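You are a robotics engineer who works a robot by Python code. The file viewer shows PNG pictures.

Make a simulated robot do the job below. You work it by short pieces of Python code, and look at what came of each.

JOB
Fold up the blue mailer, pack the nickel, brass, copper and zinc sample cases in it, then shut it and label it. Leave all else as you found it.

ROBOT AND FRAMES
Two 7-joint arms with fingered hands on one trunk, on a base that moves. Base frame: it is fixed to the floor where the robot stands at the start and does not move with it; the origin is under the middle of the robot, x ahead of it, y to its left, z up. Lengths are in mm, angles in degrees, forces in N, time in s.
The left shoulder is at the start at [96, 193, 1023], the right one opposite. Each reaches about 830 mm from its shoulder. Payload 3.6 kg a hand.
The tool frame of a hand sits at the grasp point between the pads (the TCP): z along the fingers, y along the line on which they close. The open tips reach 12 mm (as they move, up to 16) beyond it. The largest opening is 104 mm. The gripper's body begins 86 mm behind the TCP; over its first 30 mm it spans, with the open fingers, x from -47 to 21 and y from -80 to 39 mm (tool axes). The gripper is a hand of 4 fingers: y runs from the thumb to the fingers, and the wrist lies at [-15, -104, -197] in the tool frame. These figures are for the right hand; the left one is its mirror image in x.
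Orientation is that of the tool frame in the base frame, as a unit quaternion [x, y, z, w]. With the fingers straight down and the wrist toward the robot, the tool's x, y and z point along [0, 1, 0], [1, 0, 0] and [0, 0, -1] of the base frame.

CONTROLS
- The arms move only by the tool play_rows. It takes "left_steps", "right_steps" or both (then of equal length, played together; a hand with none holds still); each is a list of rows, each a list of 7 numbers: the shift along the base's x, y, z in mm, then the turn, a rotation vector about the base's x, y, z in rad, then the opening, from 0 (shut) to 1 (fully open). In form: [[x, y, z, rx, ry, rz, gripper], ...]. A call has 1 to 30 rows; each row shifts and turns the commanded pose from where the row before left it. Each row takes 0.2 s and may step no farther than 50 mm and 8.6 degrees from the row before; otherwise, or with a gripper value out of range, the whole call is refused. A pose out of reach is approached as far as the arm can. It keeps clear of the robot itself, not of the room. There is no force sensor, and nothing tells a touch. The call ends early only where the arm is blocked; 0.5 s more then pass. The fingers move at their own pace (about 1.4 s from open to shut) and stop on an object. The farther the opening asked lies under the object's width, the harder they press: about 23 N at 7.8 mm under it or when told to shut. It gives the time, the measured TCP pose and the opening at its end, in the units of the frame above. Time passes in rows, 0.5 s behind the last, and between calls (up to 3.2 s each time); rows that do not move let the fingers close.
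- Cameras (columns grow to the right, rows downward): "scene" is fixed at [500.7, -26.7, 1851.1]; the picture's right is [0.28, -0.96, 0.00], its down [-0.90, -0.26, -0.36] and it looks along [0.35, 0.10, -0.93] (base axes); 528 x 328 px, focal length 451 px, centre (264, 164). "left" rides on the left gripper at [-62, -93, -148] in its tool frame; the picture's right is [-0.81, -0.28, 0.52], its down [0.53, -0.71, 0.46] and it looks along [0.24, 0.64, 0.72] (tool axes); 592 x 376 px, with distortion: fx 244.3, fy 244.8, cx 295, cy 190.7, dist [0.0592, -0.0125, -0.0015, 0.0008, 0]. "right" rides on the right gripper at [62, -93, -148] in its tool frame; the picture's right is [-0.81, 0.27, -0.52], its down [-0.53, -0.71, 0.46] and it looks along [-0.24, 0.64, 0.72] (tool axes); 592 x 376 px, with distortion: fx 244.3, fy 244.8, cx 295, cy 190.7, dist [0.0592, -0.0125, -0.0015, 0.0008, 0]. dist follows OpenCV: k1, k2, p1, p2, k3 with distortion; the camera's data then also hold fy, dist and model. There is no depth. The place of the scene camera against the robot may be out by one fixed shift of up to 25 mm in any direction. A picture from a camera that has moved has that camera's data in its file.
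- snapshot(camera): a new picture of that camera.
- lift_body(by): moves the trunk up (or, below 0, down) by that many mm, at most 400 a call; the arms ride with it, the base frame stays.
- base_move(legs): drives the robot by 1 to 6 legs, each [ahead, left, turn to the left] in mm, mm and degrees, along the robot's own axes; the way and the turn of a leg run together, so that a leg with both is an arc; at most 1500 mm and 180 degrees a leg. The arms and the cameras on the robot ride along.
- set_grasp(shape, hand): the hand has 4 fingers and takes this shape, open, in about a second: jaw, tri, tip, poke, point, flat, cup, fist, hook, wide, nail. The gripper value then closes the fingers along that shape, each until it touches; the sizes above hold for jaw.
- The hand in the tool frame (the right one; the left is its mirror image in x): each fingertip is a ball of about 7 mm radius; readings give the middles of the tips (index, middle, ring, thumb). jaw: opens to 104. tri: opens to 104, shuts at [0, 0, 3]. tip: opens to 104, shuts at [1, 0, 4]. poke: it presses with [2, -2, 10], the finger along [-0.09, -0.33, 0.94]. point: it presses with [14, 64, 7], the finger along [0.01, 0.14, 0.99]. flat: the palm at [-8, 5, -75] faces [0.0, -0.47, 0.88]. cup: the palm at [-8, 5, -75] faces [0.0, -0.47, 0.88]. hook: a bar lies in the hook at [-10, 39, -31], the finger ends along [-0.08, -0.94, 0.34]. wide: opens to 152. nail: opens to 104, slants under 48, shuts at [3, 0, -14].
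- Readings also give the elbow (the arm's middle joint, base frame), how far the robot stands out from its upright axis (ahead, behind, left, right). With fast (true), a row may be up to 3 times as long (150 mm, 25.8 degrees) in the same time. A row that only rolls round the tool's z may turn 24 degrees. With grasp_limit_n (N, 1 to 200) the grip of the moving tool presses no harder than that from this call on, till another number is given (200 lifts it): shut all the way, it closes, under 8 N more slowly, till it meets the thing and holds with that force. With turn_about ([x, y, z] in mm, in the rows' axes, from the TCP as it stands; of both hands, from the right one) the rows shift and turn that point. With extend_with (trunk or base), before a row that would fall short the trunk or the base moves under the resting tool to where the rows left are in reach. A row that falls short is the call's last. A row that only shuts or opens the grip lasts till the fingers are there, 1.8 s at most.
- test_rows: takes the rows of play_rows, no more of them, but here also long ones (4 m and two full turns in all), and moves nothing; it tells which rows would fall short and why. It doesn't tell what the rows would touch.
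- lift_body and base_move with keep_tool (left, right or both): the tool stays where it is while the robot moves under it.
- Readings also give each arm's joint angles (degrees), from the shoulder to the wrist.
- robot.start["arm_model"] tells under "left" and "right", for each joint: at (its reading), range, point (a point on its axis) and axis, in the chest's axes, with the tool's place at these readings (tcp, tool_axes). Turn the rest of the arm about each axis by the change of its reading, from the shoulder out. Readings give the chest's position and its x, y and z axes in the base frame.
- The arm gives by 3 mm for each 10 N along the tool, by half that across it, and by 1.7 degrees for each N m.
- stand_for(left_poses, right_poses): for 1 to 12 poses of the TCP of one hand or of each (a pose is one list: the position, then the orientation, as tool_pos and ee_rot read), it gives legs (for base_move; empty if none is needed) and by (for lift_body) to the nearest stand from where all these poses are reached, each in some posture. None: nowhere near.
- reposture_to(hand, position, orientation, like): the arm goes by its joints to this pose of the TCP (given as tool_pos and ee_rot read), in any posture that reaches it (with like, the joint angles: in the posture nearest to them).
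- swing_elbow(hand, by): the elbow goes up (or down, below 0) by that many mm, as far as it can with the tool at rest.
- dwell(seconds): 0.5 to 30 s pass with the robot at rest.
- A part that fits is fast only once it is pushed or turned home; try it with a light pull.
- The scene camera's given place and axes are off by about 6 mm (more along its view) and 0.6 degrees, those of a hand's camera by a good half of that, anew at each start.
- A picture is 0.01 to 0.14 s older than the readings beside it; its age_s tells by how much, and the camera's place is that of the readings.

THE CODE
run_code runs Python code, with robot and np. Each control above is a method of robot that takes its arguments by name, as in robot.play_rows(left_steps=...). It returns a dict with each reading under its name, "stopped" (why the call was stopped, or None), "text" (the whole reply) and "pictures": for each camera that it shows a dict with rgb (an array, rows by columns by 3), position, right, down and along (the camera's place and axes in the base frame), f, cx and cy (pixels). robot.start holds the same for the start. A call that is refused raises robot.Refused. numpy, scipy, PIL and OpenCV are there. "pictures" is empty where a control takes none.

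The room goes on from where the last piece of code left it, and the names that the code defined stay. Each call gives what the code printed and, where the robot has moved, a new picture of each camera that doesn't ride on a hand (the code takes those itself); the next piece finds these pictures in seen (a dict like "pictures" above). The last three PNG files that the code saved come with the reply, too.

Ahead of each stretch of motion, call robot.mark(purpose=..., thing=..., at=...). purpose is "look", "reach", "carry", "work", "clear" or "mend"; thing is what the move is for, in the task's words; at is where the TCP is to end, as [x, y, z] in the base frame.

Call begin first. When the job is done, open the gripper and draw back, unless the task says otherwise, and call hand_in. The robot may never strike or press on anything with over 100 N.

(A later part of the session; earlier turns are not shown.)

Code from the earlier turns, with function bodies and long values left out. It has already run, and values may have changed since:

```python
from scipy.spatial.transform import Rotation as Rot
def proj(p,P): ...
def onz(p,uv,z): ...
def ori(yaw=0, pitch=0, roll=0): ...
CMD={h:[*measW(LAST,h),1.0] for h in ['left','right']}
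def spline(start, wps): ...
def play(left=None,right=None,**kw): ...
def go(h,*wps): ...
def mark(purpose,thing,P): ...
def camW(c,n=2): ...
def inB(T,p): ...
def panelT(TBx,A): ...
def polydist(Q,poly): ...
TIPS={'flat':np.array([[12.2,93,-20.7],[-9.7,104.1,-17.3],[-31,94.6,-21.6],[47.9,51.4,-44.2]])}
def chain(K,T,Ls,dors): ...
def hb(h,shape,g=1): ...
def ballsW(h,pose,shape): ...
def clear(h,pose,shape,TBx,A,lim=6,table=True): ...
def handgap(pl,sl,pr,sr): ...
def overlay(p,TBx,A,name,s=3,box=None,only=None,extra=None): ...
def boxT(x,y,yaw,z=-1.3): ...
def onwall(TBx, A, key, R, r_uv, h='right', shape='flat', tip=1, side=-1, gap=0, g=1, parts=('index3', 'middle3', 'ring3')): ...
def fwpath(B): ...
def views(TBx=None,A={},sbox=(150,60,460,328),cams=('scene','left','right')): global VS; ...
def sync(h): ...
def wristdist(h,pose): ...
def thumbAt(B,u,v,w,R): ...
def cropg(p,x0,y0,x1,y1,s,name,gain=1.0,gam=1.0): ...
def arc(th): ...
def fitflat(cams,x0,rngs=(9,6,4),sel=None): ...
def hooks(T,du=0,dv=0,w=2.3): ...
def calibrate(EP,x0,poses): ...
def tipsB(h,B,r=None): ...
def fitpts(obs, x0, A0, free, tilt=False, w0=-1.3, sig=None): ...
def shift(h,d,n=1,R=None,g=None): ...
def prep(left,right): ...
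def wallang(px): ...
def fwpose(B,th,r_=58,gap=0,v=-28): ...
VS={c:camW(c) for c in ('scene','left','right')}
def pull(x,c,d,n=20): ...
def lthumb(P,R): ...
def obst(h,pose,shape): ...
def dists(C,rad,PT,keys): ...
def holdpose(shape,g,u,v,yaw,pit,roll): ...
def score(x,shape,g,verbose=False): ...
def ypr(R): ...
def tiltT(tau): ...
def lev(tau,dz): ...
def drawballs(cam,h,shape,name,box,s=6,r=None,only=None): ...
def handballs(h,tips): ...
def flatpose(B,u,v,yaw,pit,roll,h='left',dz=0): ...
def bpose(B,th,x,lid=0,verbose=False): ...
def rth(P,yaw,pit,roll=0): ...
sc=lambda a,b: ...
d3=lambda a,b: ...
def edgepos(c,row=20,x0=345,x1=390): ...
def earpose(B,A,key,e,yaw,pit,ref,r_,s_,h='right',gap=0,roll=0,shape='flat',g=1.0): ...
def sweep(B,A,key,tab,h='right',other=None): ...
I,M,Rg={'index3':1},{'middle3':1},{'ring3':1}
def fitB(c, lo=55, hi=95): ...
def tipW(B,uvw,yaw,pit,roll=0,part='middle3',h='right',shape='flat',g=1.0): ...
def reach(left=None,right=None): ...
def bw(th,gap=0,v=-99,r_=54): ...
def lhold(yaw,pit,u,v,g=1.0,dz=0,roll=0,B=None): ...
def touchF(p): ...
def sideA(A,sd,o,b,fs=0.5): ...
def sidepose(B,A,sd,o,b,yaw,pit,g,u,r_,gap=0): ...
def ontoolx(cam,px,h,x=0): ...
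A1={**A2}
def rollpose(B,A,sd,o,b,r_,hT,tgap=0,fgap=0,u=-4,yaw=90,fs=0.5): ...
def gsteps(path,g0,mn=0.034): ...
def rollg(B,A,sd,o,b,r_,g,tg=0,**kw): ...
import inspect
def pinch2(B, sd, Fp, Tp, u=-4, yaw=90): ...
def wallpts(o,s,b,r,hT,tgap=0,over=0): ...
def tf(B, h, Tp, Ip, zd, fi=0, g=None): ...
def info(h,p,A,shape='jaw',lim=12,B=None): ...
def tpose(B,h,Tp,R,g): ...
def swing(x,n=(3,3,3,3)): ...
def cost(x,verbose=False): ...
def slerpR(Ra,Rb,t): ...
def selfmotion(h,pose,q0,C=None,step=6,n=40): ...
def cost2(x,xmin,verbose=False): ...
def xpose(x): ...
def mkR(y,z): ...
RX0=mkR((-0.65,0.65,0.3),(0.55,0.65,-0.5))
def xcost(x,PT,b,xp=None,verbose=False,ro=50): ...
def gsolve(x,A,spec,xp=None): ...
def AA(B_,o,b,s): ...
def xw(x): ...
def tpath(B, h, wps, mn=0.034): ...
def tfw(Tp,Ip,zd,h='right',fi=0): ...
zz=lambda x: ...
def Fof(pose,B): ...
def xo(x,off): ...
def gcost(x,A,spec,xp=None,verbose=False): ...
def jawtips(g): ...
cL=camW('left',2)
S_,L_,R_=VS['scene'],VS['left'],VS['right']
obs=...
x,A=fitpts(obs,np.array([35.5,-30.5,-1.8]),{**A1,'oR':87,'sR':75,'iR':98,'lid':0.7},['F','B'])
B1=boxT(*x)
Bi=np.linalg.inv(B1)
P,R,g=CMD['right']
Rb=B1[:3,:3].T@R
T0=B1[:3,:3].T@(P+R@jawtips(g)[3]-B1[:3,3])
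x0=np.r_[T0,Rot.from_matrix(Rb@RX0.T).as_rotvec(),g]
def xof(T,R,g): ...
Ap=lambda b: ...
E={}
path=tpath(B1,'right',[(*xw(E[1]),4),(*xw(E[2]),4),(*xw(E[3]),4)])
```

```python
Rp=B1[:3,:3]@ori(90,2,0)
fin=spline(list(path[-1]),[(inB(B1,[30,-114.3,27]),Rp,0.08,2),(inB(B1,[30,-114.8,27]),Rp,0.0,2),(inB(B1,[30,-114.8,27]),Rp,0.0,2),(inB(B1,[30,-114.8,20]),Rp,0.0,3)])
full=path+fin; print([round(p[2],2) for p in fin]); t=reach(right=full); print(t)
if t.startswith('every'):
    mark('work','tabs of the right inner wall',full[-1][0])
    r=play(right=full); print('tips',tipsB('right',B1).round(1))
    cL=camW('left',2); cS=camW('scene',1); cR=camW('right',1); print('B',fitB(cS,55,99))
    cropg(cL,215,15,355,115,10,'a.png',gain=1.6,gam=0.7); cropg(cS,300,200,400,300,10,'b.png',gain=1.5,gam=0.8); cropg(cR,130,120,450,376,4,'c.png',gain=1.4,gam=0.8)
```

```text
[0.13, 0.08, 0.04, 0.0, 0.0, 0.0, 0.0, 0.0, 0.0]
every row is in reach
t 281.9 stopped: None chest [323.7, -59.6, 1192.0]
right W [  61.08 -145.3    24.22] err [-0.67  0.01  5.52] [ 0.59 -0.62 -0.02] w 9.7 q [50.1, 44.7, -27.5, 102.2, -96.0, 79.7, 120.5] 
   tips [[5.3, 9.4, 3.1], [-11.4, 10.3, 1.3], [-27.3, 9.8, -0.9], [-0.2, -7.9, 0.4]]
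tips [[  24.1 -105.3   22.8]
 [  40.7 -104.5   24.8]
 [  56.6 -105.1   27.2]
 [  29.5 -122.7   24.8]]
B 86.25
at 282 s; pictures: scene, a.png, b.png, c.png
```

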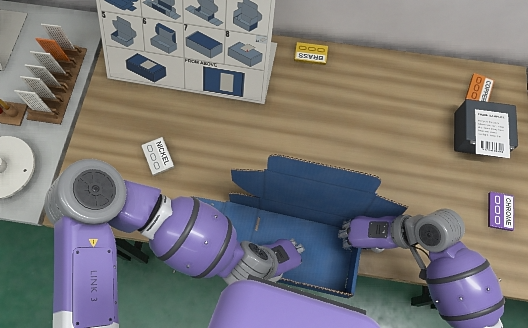

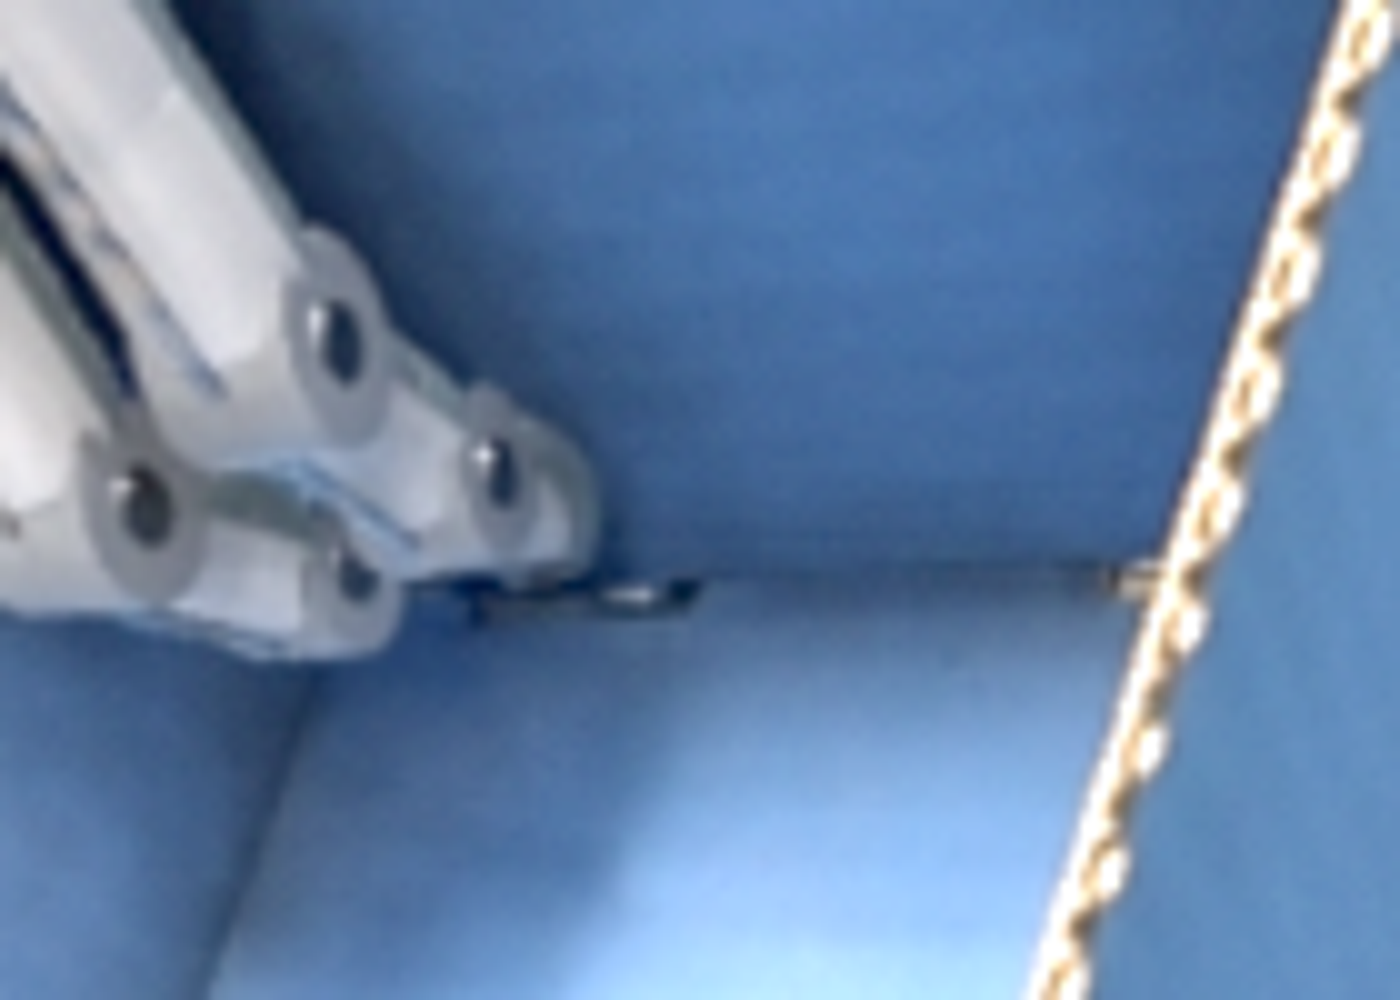

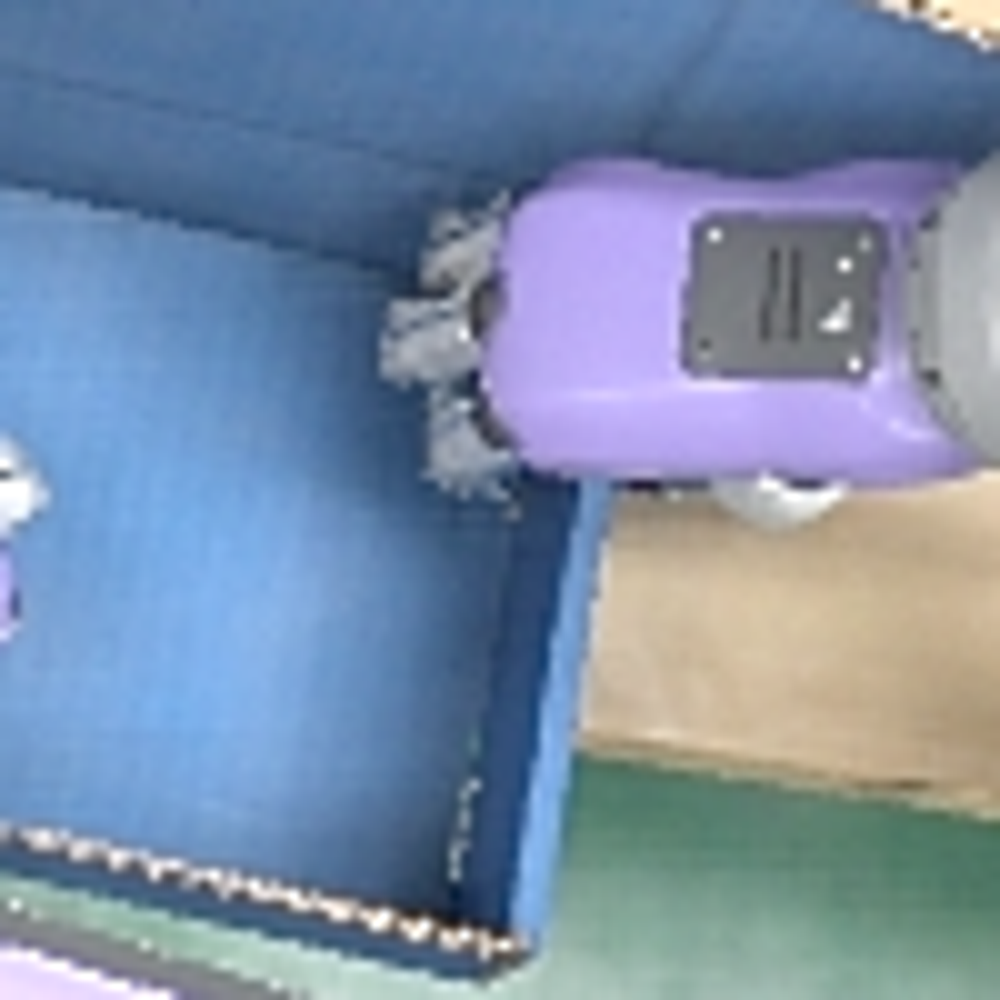

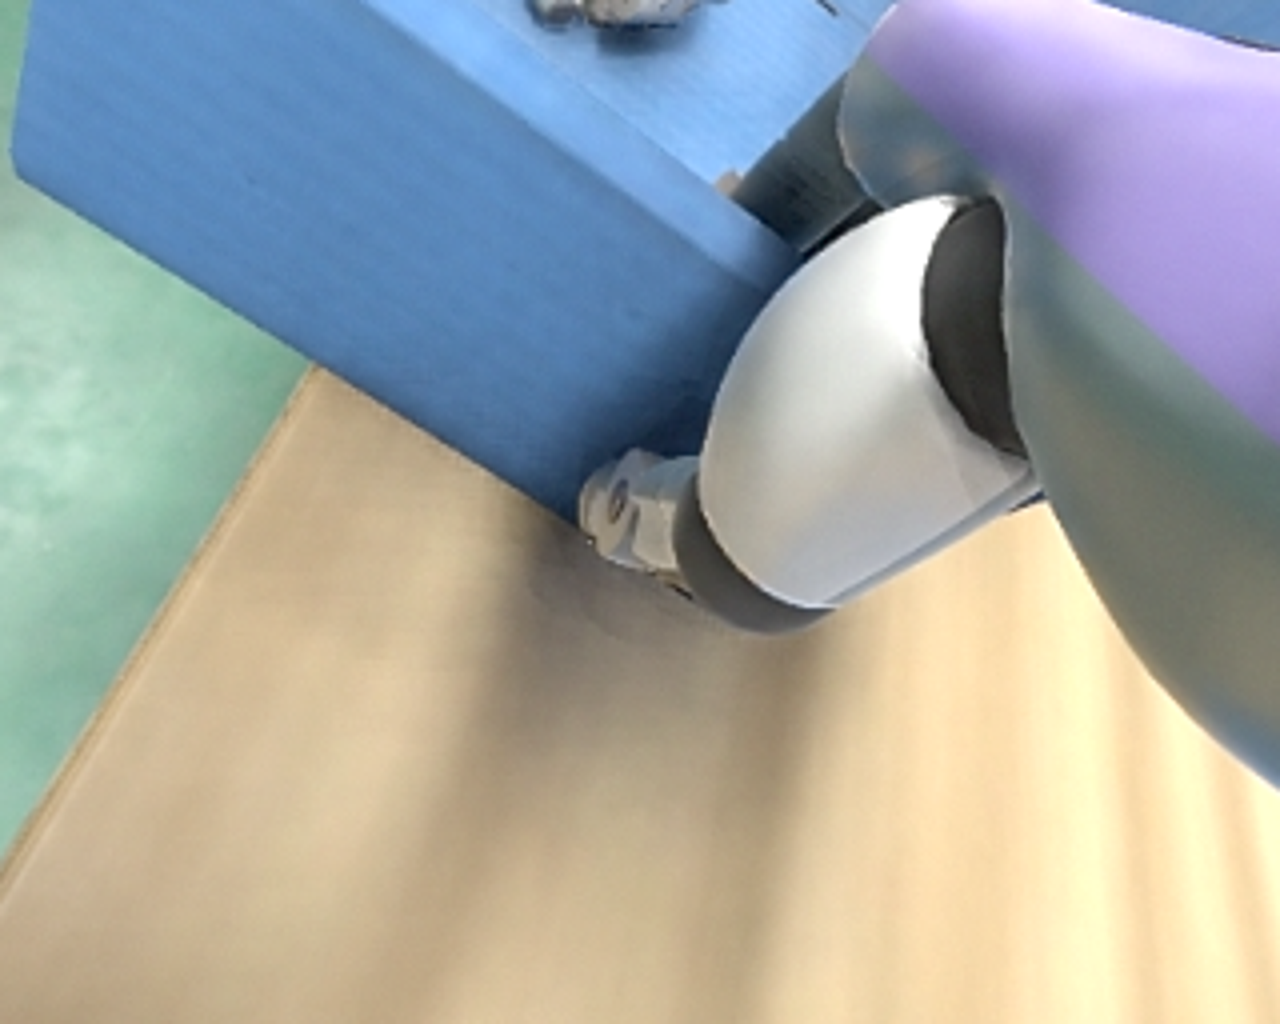

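```python
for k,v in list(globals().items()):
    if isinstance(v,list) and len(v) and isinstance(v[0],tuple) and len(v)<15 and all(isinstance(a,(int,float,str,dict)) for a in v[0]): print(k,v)
print(I if 'I' in globals() else '',M if 'M' in globals() else '',Rg if 'Rg' in globals() else '')
print({k:(np.round(v(1.0),0).tolist() if callable(v) else np.round(v,0).tolist()) for k,v in TIPS.items()})
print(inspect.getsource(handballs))
import linecache
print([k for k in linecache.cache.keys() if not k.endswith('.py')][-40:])
```

```text
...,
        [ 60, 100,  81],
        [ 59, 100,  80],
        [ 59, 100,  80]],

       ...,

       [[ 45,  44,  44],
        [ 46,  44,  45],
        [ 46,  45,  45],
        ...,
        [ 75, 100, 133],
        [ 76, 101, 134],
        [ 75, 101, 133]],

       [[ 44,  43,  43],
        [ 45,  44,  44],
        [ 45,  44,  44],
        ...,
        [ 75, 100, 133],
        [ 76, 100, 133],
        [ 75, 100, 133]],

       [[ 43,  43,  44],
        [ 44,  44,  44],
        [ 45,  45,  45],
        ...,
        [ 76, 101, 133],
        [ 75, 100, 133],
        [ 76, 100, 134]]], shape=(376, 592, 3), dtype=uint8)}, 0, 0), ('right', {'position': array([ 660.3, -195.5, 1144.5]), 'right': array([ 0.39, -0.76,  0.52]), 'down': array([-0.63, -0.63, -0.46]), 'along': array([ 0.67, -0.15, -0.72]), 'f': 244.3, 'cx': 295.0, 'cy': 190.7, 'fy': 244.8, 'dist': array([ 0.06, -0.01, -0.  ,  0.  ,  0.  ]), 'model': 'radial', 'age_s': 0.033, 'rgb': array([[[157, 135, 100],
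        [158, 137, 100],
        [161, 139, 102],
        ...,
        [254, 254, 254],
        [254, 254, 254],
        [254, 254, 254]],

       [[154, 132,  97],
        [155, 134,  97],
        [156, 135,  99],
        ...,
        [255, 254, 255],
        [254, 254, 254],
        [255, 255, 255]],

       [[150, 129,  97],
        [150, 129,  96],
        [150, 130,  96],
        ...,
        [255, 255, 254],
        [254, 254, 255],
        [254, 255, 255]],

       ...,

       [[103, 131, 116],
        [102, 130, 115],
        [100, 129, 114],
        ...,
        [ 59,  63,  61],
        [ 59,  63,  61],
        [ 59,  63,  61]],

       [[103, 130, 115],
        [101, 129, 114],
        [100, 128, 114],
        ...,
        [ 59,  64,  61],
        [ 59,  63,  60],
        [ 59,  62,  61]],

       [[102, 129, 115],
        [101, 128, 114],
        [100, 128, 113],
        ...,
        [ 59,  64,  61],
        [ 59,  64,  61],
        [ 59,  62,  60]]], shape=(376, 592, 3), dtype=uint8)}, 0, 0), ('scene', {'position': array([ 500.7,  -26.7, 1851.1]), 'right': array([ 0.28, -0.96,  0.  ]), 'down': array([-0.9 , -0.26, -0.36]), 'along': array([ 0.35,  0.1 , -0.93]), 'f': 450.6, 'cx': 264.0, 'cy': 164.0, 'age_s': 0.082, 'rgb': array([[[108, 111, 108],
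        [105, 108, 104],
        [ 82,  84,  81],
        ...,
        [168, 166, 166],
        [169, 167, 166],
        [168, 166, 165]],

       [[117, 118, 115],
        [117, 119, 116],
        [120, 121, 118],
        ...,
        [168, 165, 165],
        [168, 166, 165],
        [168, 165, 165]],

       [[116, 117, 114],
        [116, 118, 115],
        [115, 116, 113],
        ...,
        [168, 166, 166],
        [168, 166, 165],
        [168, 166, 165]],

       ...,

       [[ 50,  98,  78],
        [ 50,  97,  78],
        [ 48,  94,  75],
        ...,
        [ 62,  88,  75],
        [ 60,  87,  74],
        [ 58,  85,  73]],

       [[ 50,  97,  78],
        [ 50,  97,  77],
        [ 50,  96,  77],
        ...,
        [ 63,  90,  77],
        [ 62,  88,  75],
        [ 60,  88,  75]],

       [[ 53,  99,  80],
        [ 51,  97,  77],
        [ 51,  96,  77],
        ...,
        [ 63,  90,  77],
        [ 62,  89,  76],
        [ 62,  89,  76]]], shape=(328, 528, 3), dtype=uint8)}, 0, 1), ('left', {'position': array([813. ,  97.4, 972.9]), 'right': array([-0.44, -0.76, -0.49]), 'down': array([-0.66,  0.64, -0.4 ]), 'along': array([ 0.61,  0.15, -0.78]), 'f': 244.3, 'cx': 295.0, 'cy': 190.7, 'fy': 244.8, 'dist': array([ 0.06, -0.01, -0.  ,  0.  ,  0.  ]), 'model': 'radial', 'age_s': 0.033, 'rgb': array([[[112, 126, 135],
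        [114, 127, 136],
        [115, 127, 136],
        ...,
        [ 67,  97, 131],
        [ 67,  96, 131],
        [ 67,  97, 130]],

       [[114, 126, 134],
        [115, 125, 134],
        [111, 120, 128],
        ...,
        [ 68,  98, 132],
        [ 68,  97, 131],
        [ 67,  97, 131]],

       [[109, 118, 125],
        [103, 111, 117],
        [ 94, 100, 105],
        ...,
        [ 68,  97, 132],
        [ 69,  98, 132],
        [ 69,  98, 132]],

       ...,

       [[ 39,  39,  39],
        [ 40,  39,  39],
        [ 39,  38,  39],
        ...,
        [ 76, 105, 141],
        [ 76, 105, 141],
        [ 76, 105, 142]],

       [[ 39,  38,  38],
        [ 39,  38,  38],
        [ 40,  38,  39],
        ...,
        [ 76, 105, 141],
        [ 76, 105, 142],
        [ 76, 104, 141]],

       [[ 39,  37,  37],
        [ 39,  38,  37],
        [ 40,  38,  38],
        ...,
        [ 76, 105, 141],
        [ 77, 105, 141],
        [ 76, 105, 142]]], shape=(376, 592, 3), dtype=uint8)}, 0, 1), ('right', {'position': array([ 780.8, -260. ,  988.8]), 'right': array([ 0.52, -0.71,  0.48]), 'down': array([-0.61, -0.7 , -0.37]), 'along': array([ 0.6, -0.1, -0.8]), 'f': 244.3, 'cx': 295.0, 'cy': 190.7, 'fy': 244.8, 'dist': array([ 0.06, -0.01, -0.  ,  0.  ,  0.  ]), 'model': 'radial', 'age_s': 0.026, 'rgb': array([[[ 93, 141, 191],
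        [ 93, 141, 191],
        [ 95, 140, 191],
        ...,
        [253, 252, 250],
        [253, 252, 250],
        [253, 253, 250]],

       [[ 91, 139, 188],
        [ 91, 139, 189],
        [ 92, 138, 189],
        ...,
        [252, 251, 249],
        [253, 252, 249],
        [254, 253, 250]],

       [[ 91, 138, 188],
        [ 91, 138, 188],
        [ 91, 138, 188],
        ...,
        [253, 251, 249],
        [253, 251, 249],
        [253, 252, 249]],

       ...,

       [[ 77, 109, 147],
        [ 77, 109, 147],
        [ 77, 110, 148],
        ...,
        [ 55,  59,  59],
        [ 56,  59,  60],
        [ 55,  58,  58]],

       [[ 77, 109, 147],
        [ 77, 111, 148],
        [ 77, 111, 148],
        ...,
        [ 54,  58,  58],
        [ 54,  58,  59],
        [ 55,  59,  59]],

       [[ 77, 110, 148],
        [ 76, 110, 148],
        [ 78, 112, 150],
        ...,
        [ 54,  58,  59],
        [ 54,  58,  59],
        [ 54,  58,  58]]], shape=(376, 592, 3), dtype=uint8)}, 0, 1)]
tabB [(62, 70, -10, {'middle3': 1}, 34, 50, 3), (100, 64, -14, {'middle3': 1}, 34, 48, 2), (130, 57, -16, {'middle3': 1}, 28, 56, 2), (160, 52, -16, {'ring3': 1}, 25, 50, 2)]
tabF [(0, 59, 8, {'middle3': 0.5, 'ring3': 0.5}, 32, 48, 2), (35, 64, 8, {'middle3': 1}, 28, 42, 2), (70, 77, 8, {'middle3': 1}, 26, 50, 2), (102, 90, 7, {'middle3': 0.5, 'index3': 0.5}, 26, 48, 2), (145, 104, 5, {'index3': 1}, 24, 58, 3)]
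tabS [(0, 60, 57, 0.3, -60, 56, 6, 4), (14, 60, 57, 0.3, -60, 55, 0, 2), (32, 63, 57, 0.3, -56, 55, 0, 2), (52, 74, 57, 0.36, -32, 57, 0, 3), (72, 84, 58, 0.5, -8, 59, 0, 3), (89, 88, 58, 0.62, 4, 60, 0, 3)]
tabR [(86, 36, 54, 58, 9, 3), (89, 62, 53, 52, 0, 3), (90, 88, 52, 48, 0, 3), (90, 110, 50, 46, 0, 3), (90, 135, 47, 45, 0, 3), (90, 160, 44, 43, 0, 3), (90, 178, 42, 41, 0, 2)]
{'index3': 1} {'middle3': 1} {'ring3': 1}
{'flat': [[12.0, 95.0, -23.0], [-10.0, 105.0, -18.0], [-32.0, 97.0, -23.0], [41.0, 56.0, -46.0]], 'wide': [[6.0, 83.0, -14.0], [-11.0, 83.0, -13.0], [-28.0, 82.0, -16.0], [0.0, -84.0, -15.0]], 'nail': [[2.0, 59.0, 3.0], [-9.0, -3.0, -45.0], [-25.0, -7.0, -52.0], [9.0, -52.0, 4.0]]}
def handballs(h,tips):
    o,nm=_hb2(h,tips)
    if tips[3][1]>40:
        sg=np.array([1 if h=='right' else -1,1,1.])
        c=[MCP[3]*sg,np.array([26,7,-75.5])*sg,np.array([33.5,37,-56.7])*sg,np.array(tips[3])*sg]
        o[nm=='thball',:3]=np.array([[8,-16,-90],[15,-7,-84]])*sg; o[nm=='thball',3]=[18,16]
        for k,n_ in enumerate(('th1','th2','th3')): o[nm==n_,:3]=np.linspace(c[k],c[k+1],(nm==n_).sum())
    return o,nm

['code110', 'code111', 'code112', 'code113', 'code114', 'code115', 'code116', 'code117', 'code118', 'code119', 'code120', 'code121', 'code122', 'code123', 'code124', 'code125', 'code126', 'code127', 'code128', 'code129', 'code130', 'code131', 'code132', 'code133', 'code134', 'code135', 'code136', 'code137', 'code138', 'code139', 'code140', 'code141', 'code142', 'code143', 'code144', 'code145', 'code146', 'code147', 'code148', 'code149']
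at 282 s; pictures: none, as the robot has not moved
```

```python
mark('clear','right side wall of the blue mailer',inB(B1,[27,-113,40]))
r=play(right=go('right',(inB(B1,[30,-114.8,26]),Rp,0.1,2),(inB(B1,[27,-113,40]),Rp,0.36,3)))
cL=camW('left',3); cS=camW('scene',1); cR=camW('right',1); print('B',fitB(cS,55,99))
cropg(cL,215,15,355,115,10,'a.png',gain=1.6,gam=0.7); cropg(cS,300,200,400,300,10,'b.png',gain=1.5,gam=0.8); cropg(cR,130,120,450,376,4,'c.png',gain=1.4,gam=0.8)
```

```text
t 283.5 stopped: None chest [324.1, -59.8, 1193.7]
right W [  57.26 -143.77   37.12] err [-1.55 -0.34 -1.58] [ 0.38 -0.37 -0.13] w 42.2 q [50.8, 45.4, -27.2, 104.4, -95.5, 80.7, 123.1] 
   tips [[6.2, 31.9, 3.2], [-10.7, 30.8, 3.0], [-27.6, 28.2, 0.1], [-0.5, -26.6, 2.8]]
B 85.5
at 284 s; pictures: scene, a.png, b.png, c.png
```

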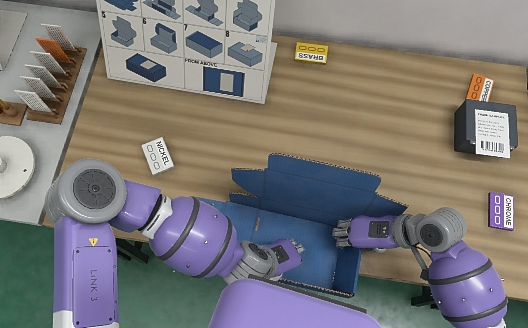

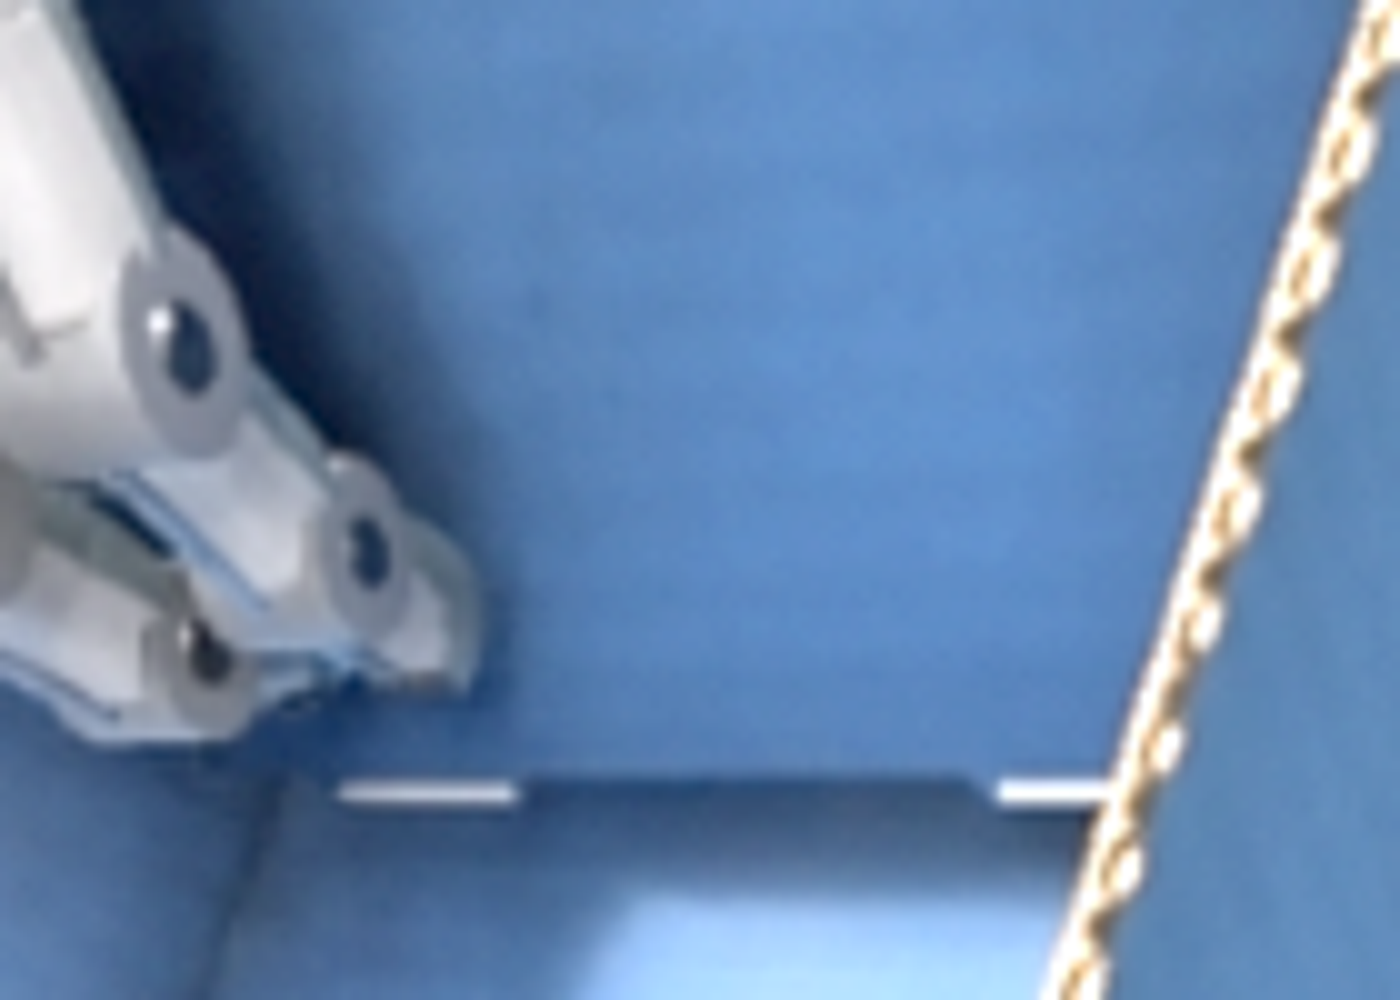

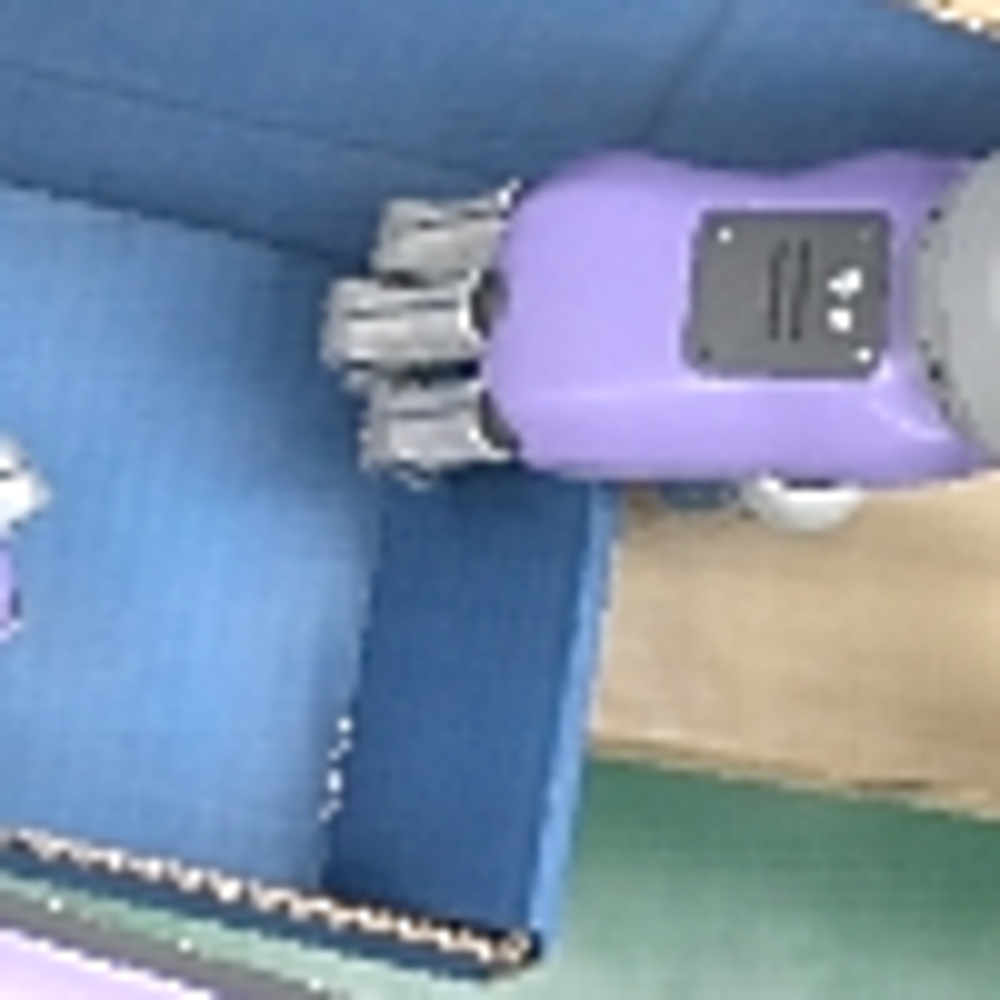

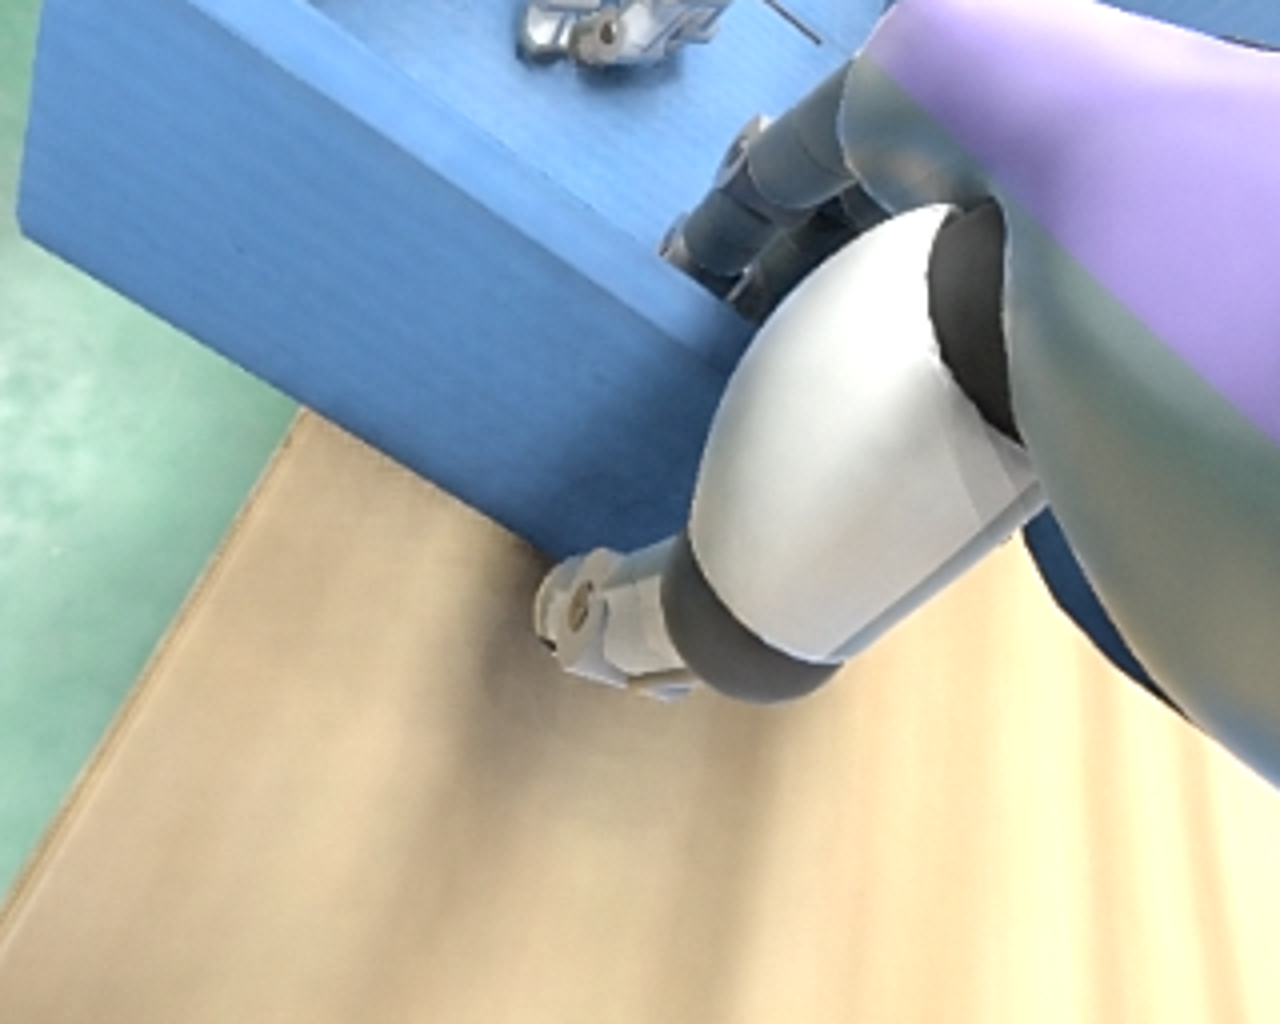

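```python
print(fitB(cS,55,99))
obs=[(cS,'base',(-78.5,-119,0),(300+48.0,200+98.0)),(cR,'oR',(-78.5,-119,-1.5),(130+20/4,120+232/4))]
overlay(cS,B1,AA(85.5,89,160,70),'a.png',s=6,box=(210,140,440,310))
overlay(cR,B1,AA(85.5,89,160,70),'b.png',s=3,only=('oR','sR','F','base','dR'))
pr_=(inB(B1,[32,-114.8,27]),Rp,0.0)
best=[]
for yaw in (-20,-35,-50,-65,-80):
  for pit in (0,12,24):
    for roll in (-15,0,15):
      for g in (0.3,0.6,1.0):
        p=tipW(B1,(-28,-115,88),yaw,pit,roll,'index3','left','jaw',g); c=clear('left',p,'jaw',B1,AA(86,90,180,90),lim=3)
        C,rad,nm=ballsW('left',p,'jaw'); i3=C[nm=='index3']; dv=i3[-1]-i3[0]; ang=np.degrees(np.arccos(-dv[2]/np.linalg.norm(dv)))
        best.append((handgap(p,'jaw',pr_,'jaw')[0],yaw,pit,roll,g,round(ang),wristdist('left',p),{k:v[:2] for k,v in c.items() if v[1]!='index3'}))
for b in sorted([b for b in best if b[5]<=22 and not b[7]],reverse=True)[:12]: print(b)
```

```text
85.5
(19.3, -20, 12, 0, 1.0, 21, 327, {})
(16.4, -20, 24, 0, 0.6, 2, 337, {})
(16.2, -20, 24, -15, 0.6, 13, 325, {})
(16.1, -20, 0, 15, 1.0, 21, 376, {})
(14.9, -20, 0, 0, 1.0, 9, 342, {})
(14.1, -20, 0, -15, 1.0, 14, 320, {})
(12.5, -20, 12, 15, 0.6, 21, 367, {})
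(11.6, -35, 12, 0, 1.0, 21, 309, {})
(11.2, -20, 12, 0, 0.6, 13, 340, {})
(10.0, -20, 12, -15, 0.6, 18, 322, {})
(9.1, -35, 0, 15, 1.0, 21, 346, {})
(7.2, -35, 0, 0, 1.0, 9, 329, {})
at 284 s; pictures: a.png, b.png
```

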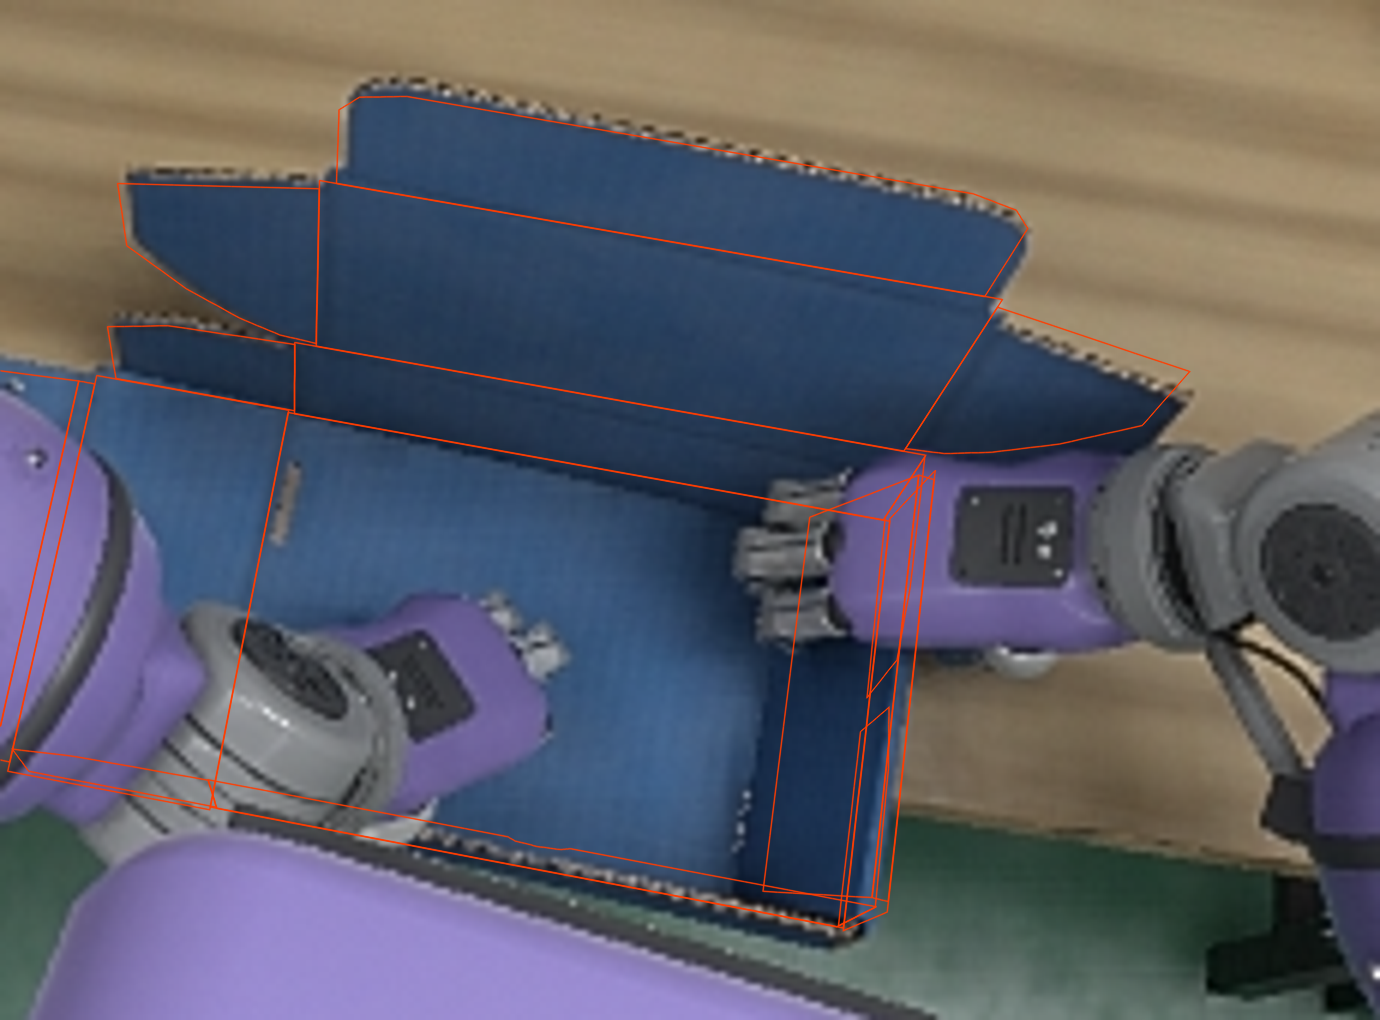

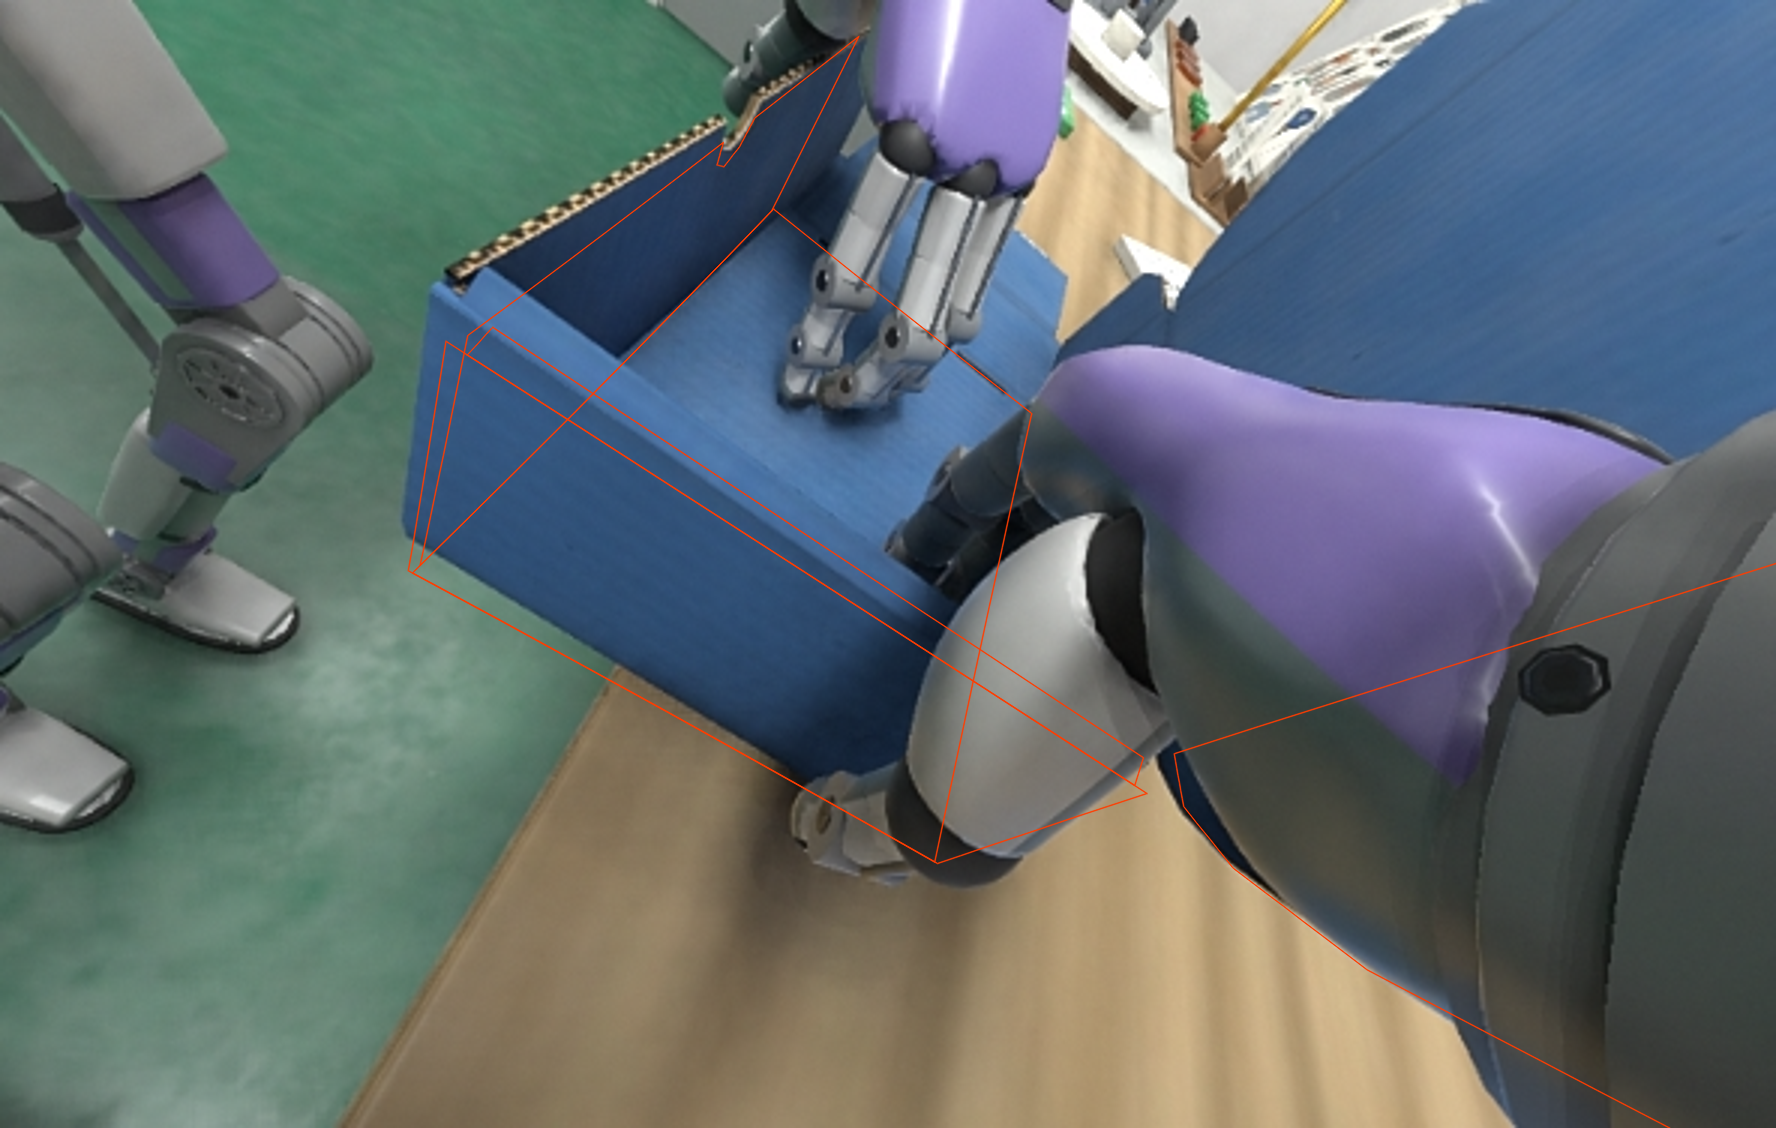

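```python
s6=lambda a,b:(210+a/6,140+b/6)
obs=[(cS,'base',(57,111,1.5),s6(296,463)),(cS,'base',(25,111,1.5),s6(279,545)),(cS,'lid',(305.5,108.5,0),s6(332,170)),(cS,'lid',(305.5,-108.5,0),s6(1003,312)),(cS,'lid',(274.5,176,0),s6(128,176)),(cS,'lid',(274.5,-176,0),s6(1194,395)),(cS,'B',(136.5,188.3,0),s6(116,317)),(cS,'base',(-78.5,-119,0),s6(832,948)),
 (cR,'oR',(-78.5,-119,-1.5),d3(403,528)),(cR,'oR',(-78.5,-196.5,-1.5),d3(431,290)),(cR,'F',(-154.7,-116.5,0),d3(450,272)),(cR,'F',(-154.7,-11,0),d3(724,121)),(cR,'iL',(71,279,1.5),d3(1066,272))]
x,A=fitpts(obs,np.array([33,-29,-3.5]),{**A1,'oR':90,'sR':70,'iR':85,'lid':0.7},['F','B','oR'])
B1=boxT(*x); A1.update(F=A['F'],B=A['B']); print(tipsB('right',B1).round(1),tipsB('left',B1).round(1))
overlay(cR,B1,{**A,'sR':70,'iR':85},'b.png',s=3,only=('oR','sR','F','base','dR','oL','iL'))
```

```text
pose [32.86, -24.52, -4.16] {'F': 89.0, 'B': 85.0, 'oR': 89.4} res [-0.5, -0.9, -0.9, -1.5, -2.2, -0.4, -1.0, 0.5, -1.5, -2.1, -1.7, 0.2, -1.5, -1.2, -2.5, -0.2, -1.8, 1.4, -0.2, -0.3, -0.3, 1.8, -0.6, 0.0, 0.4, 2.0]
[[  25.5  -85.4   36.5]
 [  42.4  -85.8   36.8]
 [  59.4  -87.9   39.7]
 [  34.6 -143.6   34.5]] [[ -28.6    3.9    9.9]
 [ -15.3   15.1    9.4]
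 [  -3.1   25.4   12.8]
 [-104.6   88.4   38.2]]
at 284 s; pictures: b.png
```

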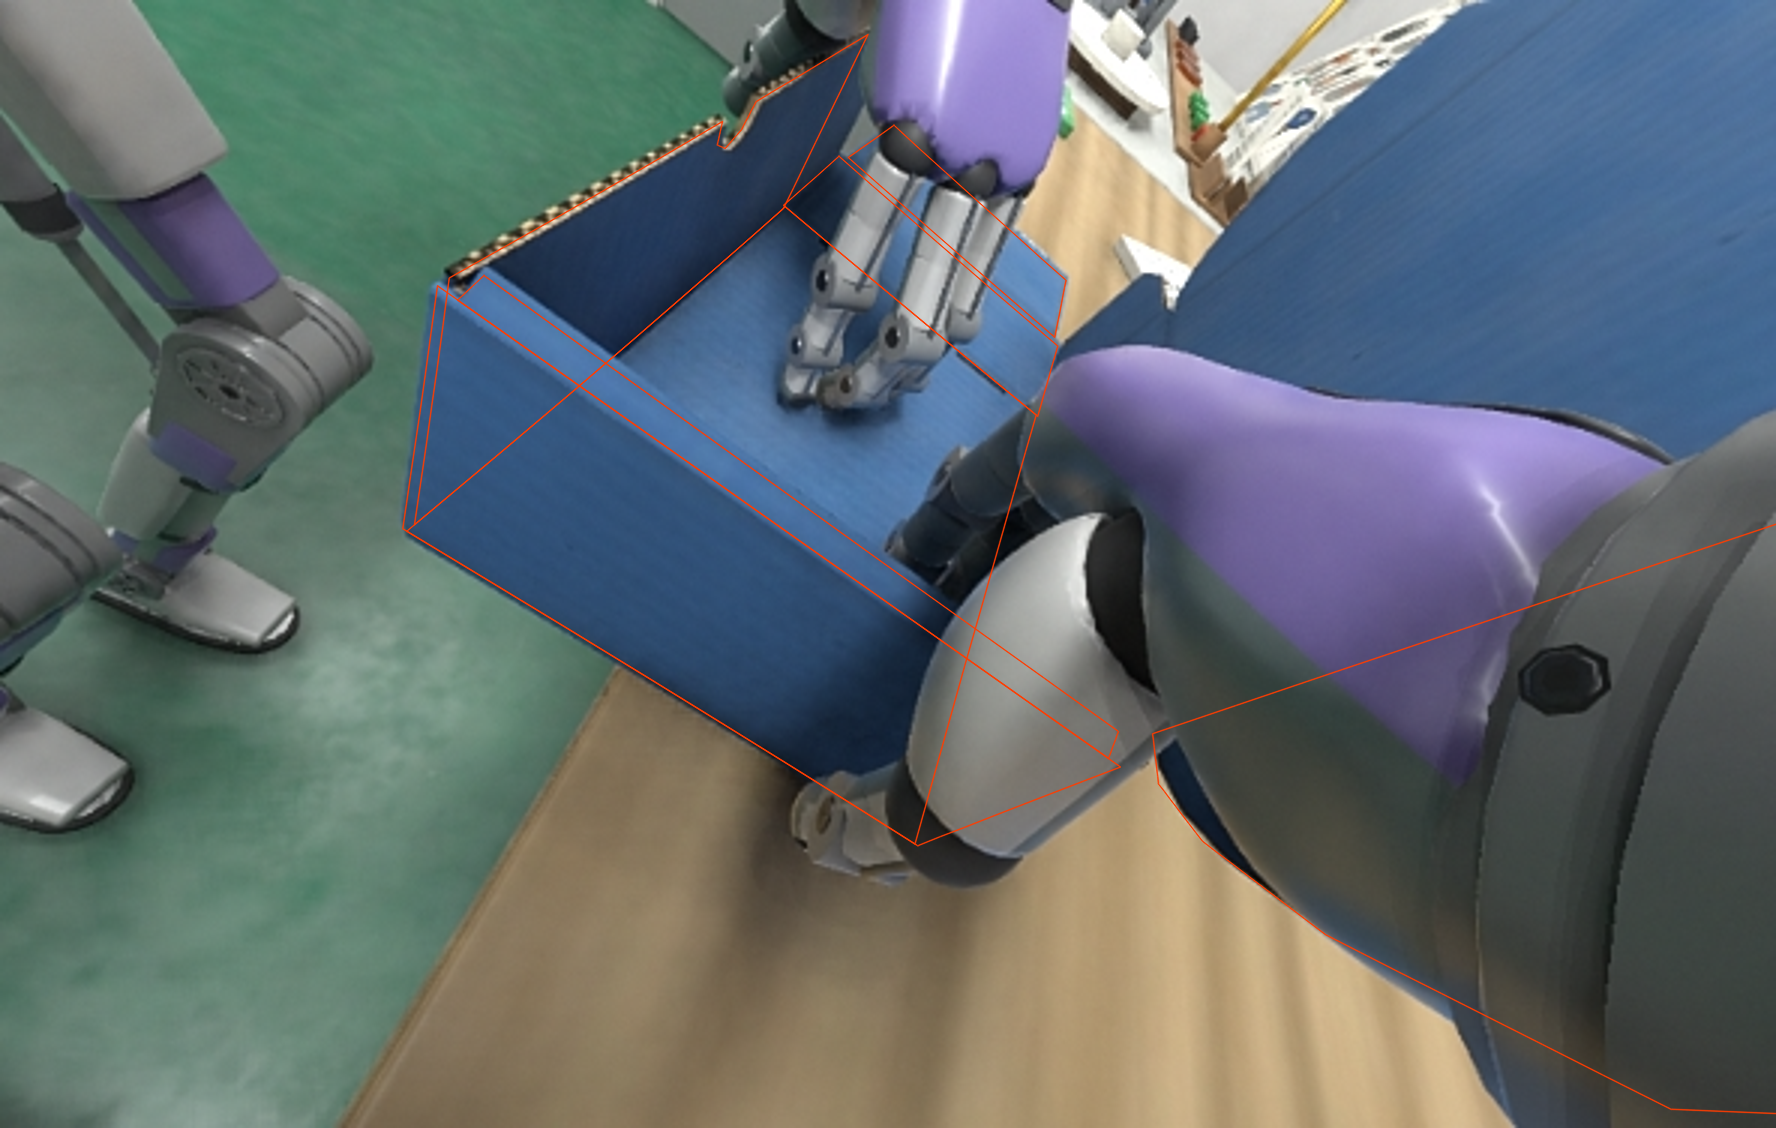

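```python
B1=boxT(33,-25.5,-4.1); Rp=B1[:3,:3]@ori(90,2,0); pr_=(inB(B1,[35,-115.3,26]),Rp,0.0)
def toppress(B,h,u,w,yaw,pit,roll,g,v=115):
    sg=-1 if h=='left' else 1; m=np.array([1 if h=='right' else -1,1,1]); t=jawtips(g)*m; R=ori(yaw,pit,roll)
    return (inB(B,np.array([u,sg*v,w])-R@((t[0]+t[1])/2)),B[:3,:3]@R,g)
for yaw,pit,roll,g in [(-5,22,0,0.6),(-12,22,0,0.6),(-12,14,0,0.8),(-20,22,0,0.6),(-12,26,0,0.5)]:
    p=toppress(B1,'left',-22,86,yaw,pit,roll,g); pu=toppress(B1,'left',-24,104,yaw,pit,roll,g)
    lp=go('left',(*lhold(-42,-10,-22,5,dz=62),4),(*toppress(B1,'left',-28,112,(yaw-25)/2,pit-6,0,0.75,v=75),4),(*pu,3),(*p,3))
    print(yaw,pit,g,handgap(p,'jaw',pr_,'jaw'),clear('left',p,'jaw',B1,AA(86,90,180,90),lim=6),wristdist('left',p),reach(left=lp,right=go('right',(*pr_,5)))[:150])
```

```text
-5 22 0.6 (17.4, 'middle2', 'palm') {'F': (4.0, 'th3', 'out'), 'oR': (2.0, 'index3', 'out'), 'sR': (1.3, 'index3', 'out'), 'iR': (2.5, 'middle3', 'out')} 368 every row is in reach
-12 22 0.6 (16.5, 'middle2', 'palm') {'F': (3.0, 'th3', 'out'), 'oR': (1.9, 'index3', 'out'), 'sR': (1.2, 'index3', 'out'), 'iR': (2.4, 'middle3', 'out')} 350 every row is in reach
-12 14 0.8 (17.2, 'middle2', 'palm') {'oR': (2.0, 'index3', 'out'), 'sR': (1.2, 'index3', 'out'), 'iR': (2.3, 'middle3', 'out')} 345 every row is in reach
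-20 22 0.6 (14.0, 'ring2', 'index1') {'F': (0.6, 'th3', 'out'), 'oR': (1.8, 'index3', 'out'), 'sR': (1.0, 'index3', 'out'), 'iR': (2.3, 'middle3', 'out')} 333 every row is in reach
-12 26 0.5 (16.4, 'middle2', 'palm') {'F': (-8.0, 'th3', 'out'), 'eFR': (2.1, 'th3', 'in'), 'oR': (1.9, 'index3', 'out'), 'sR': (1.2, 'index3', 'out'), 'iR': (0.4, 'th3', 'out')} 353 every row is in reach
at 284 s; pictures: scene
```

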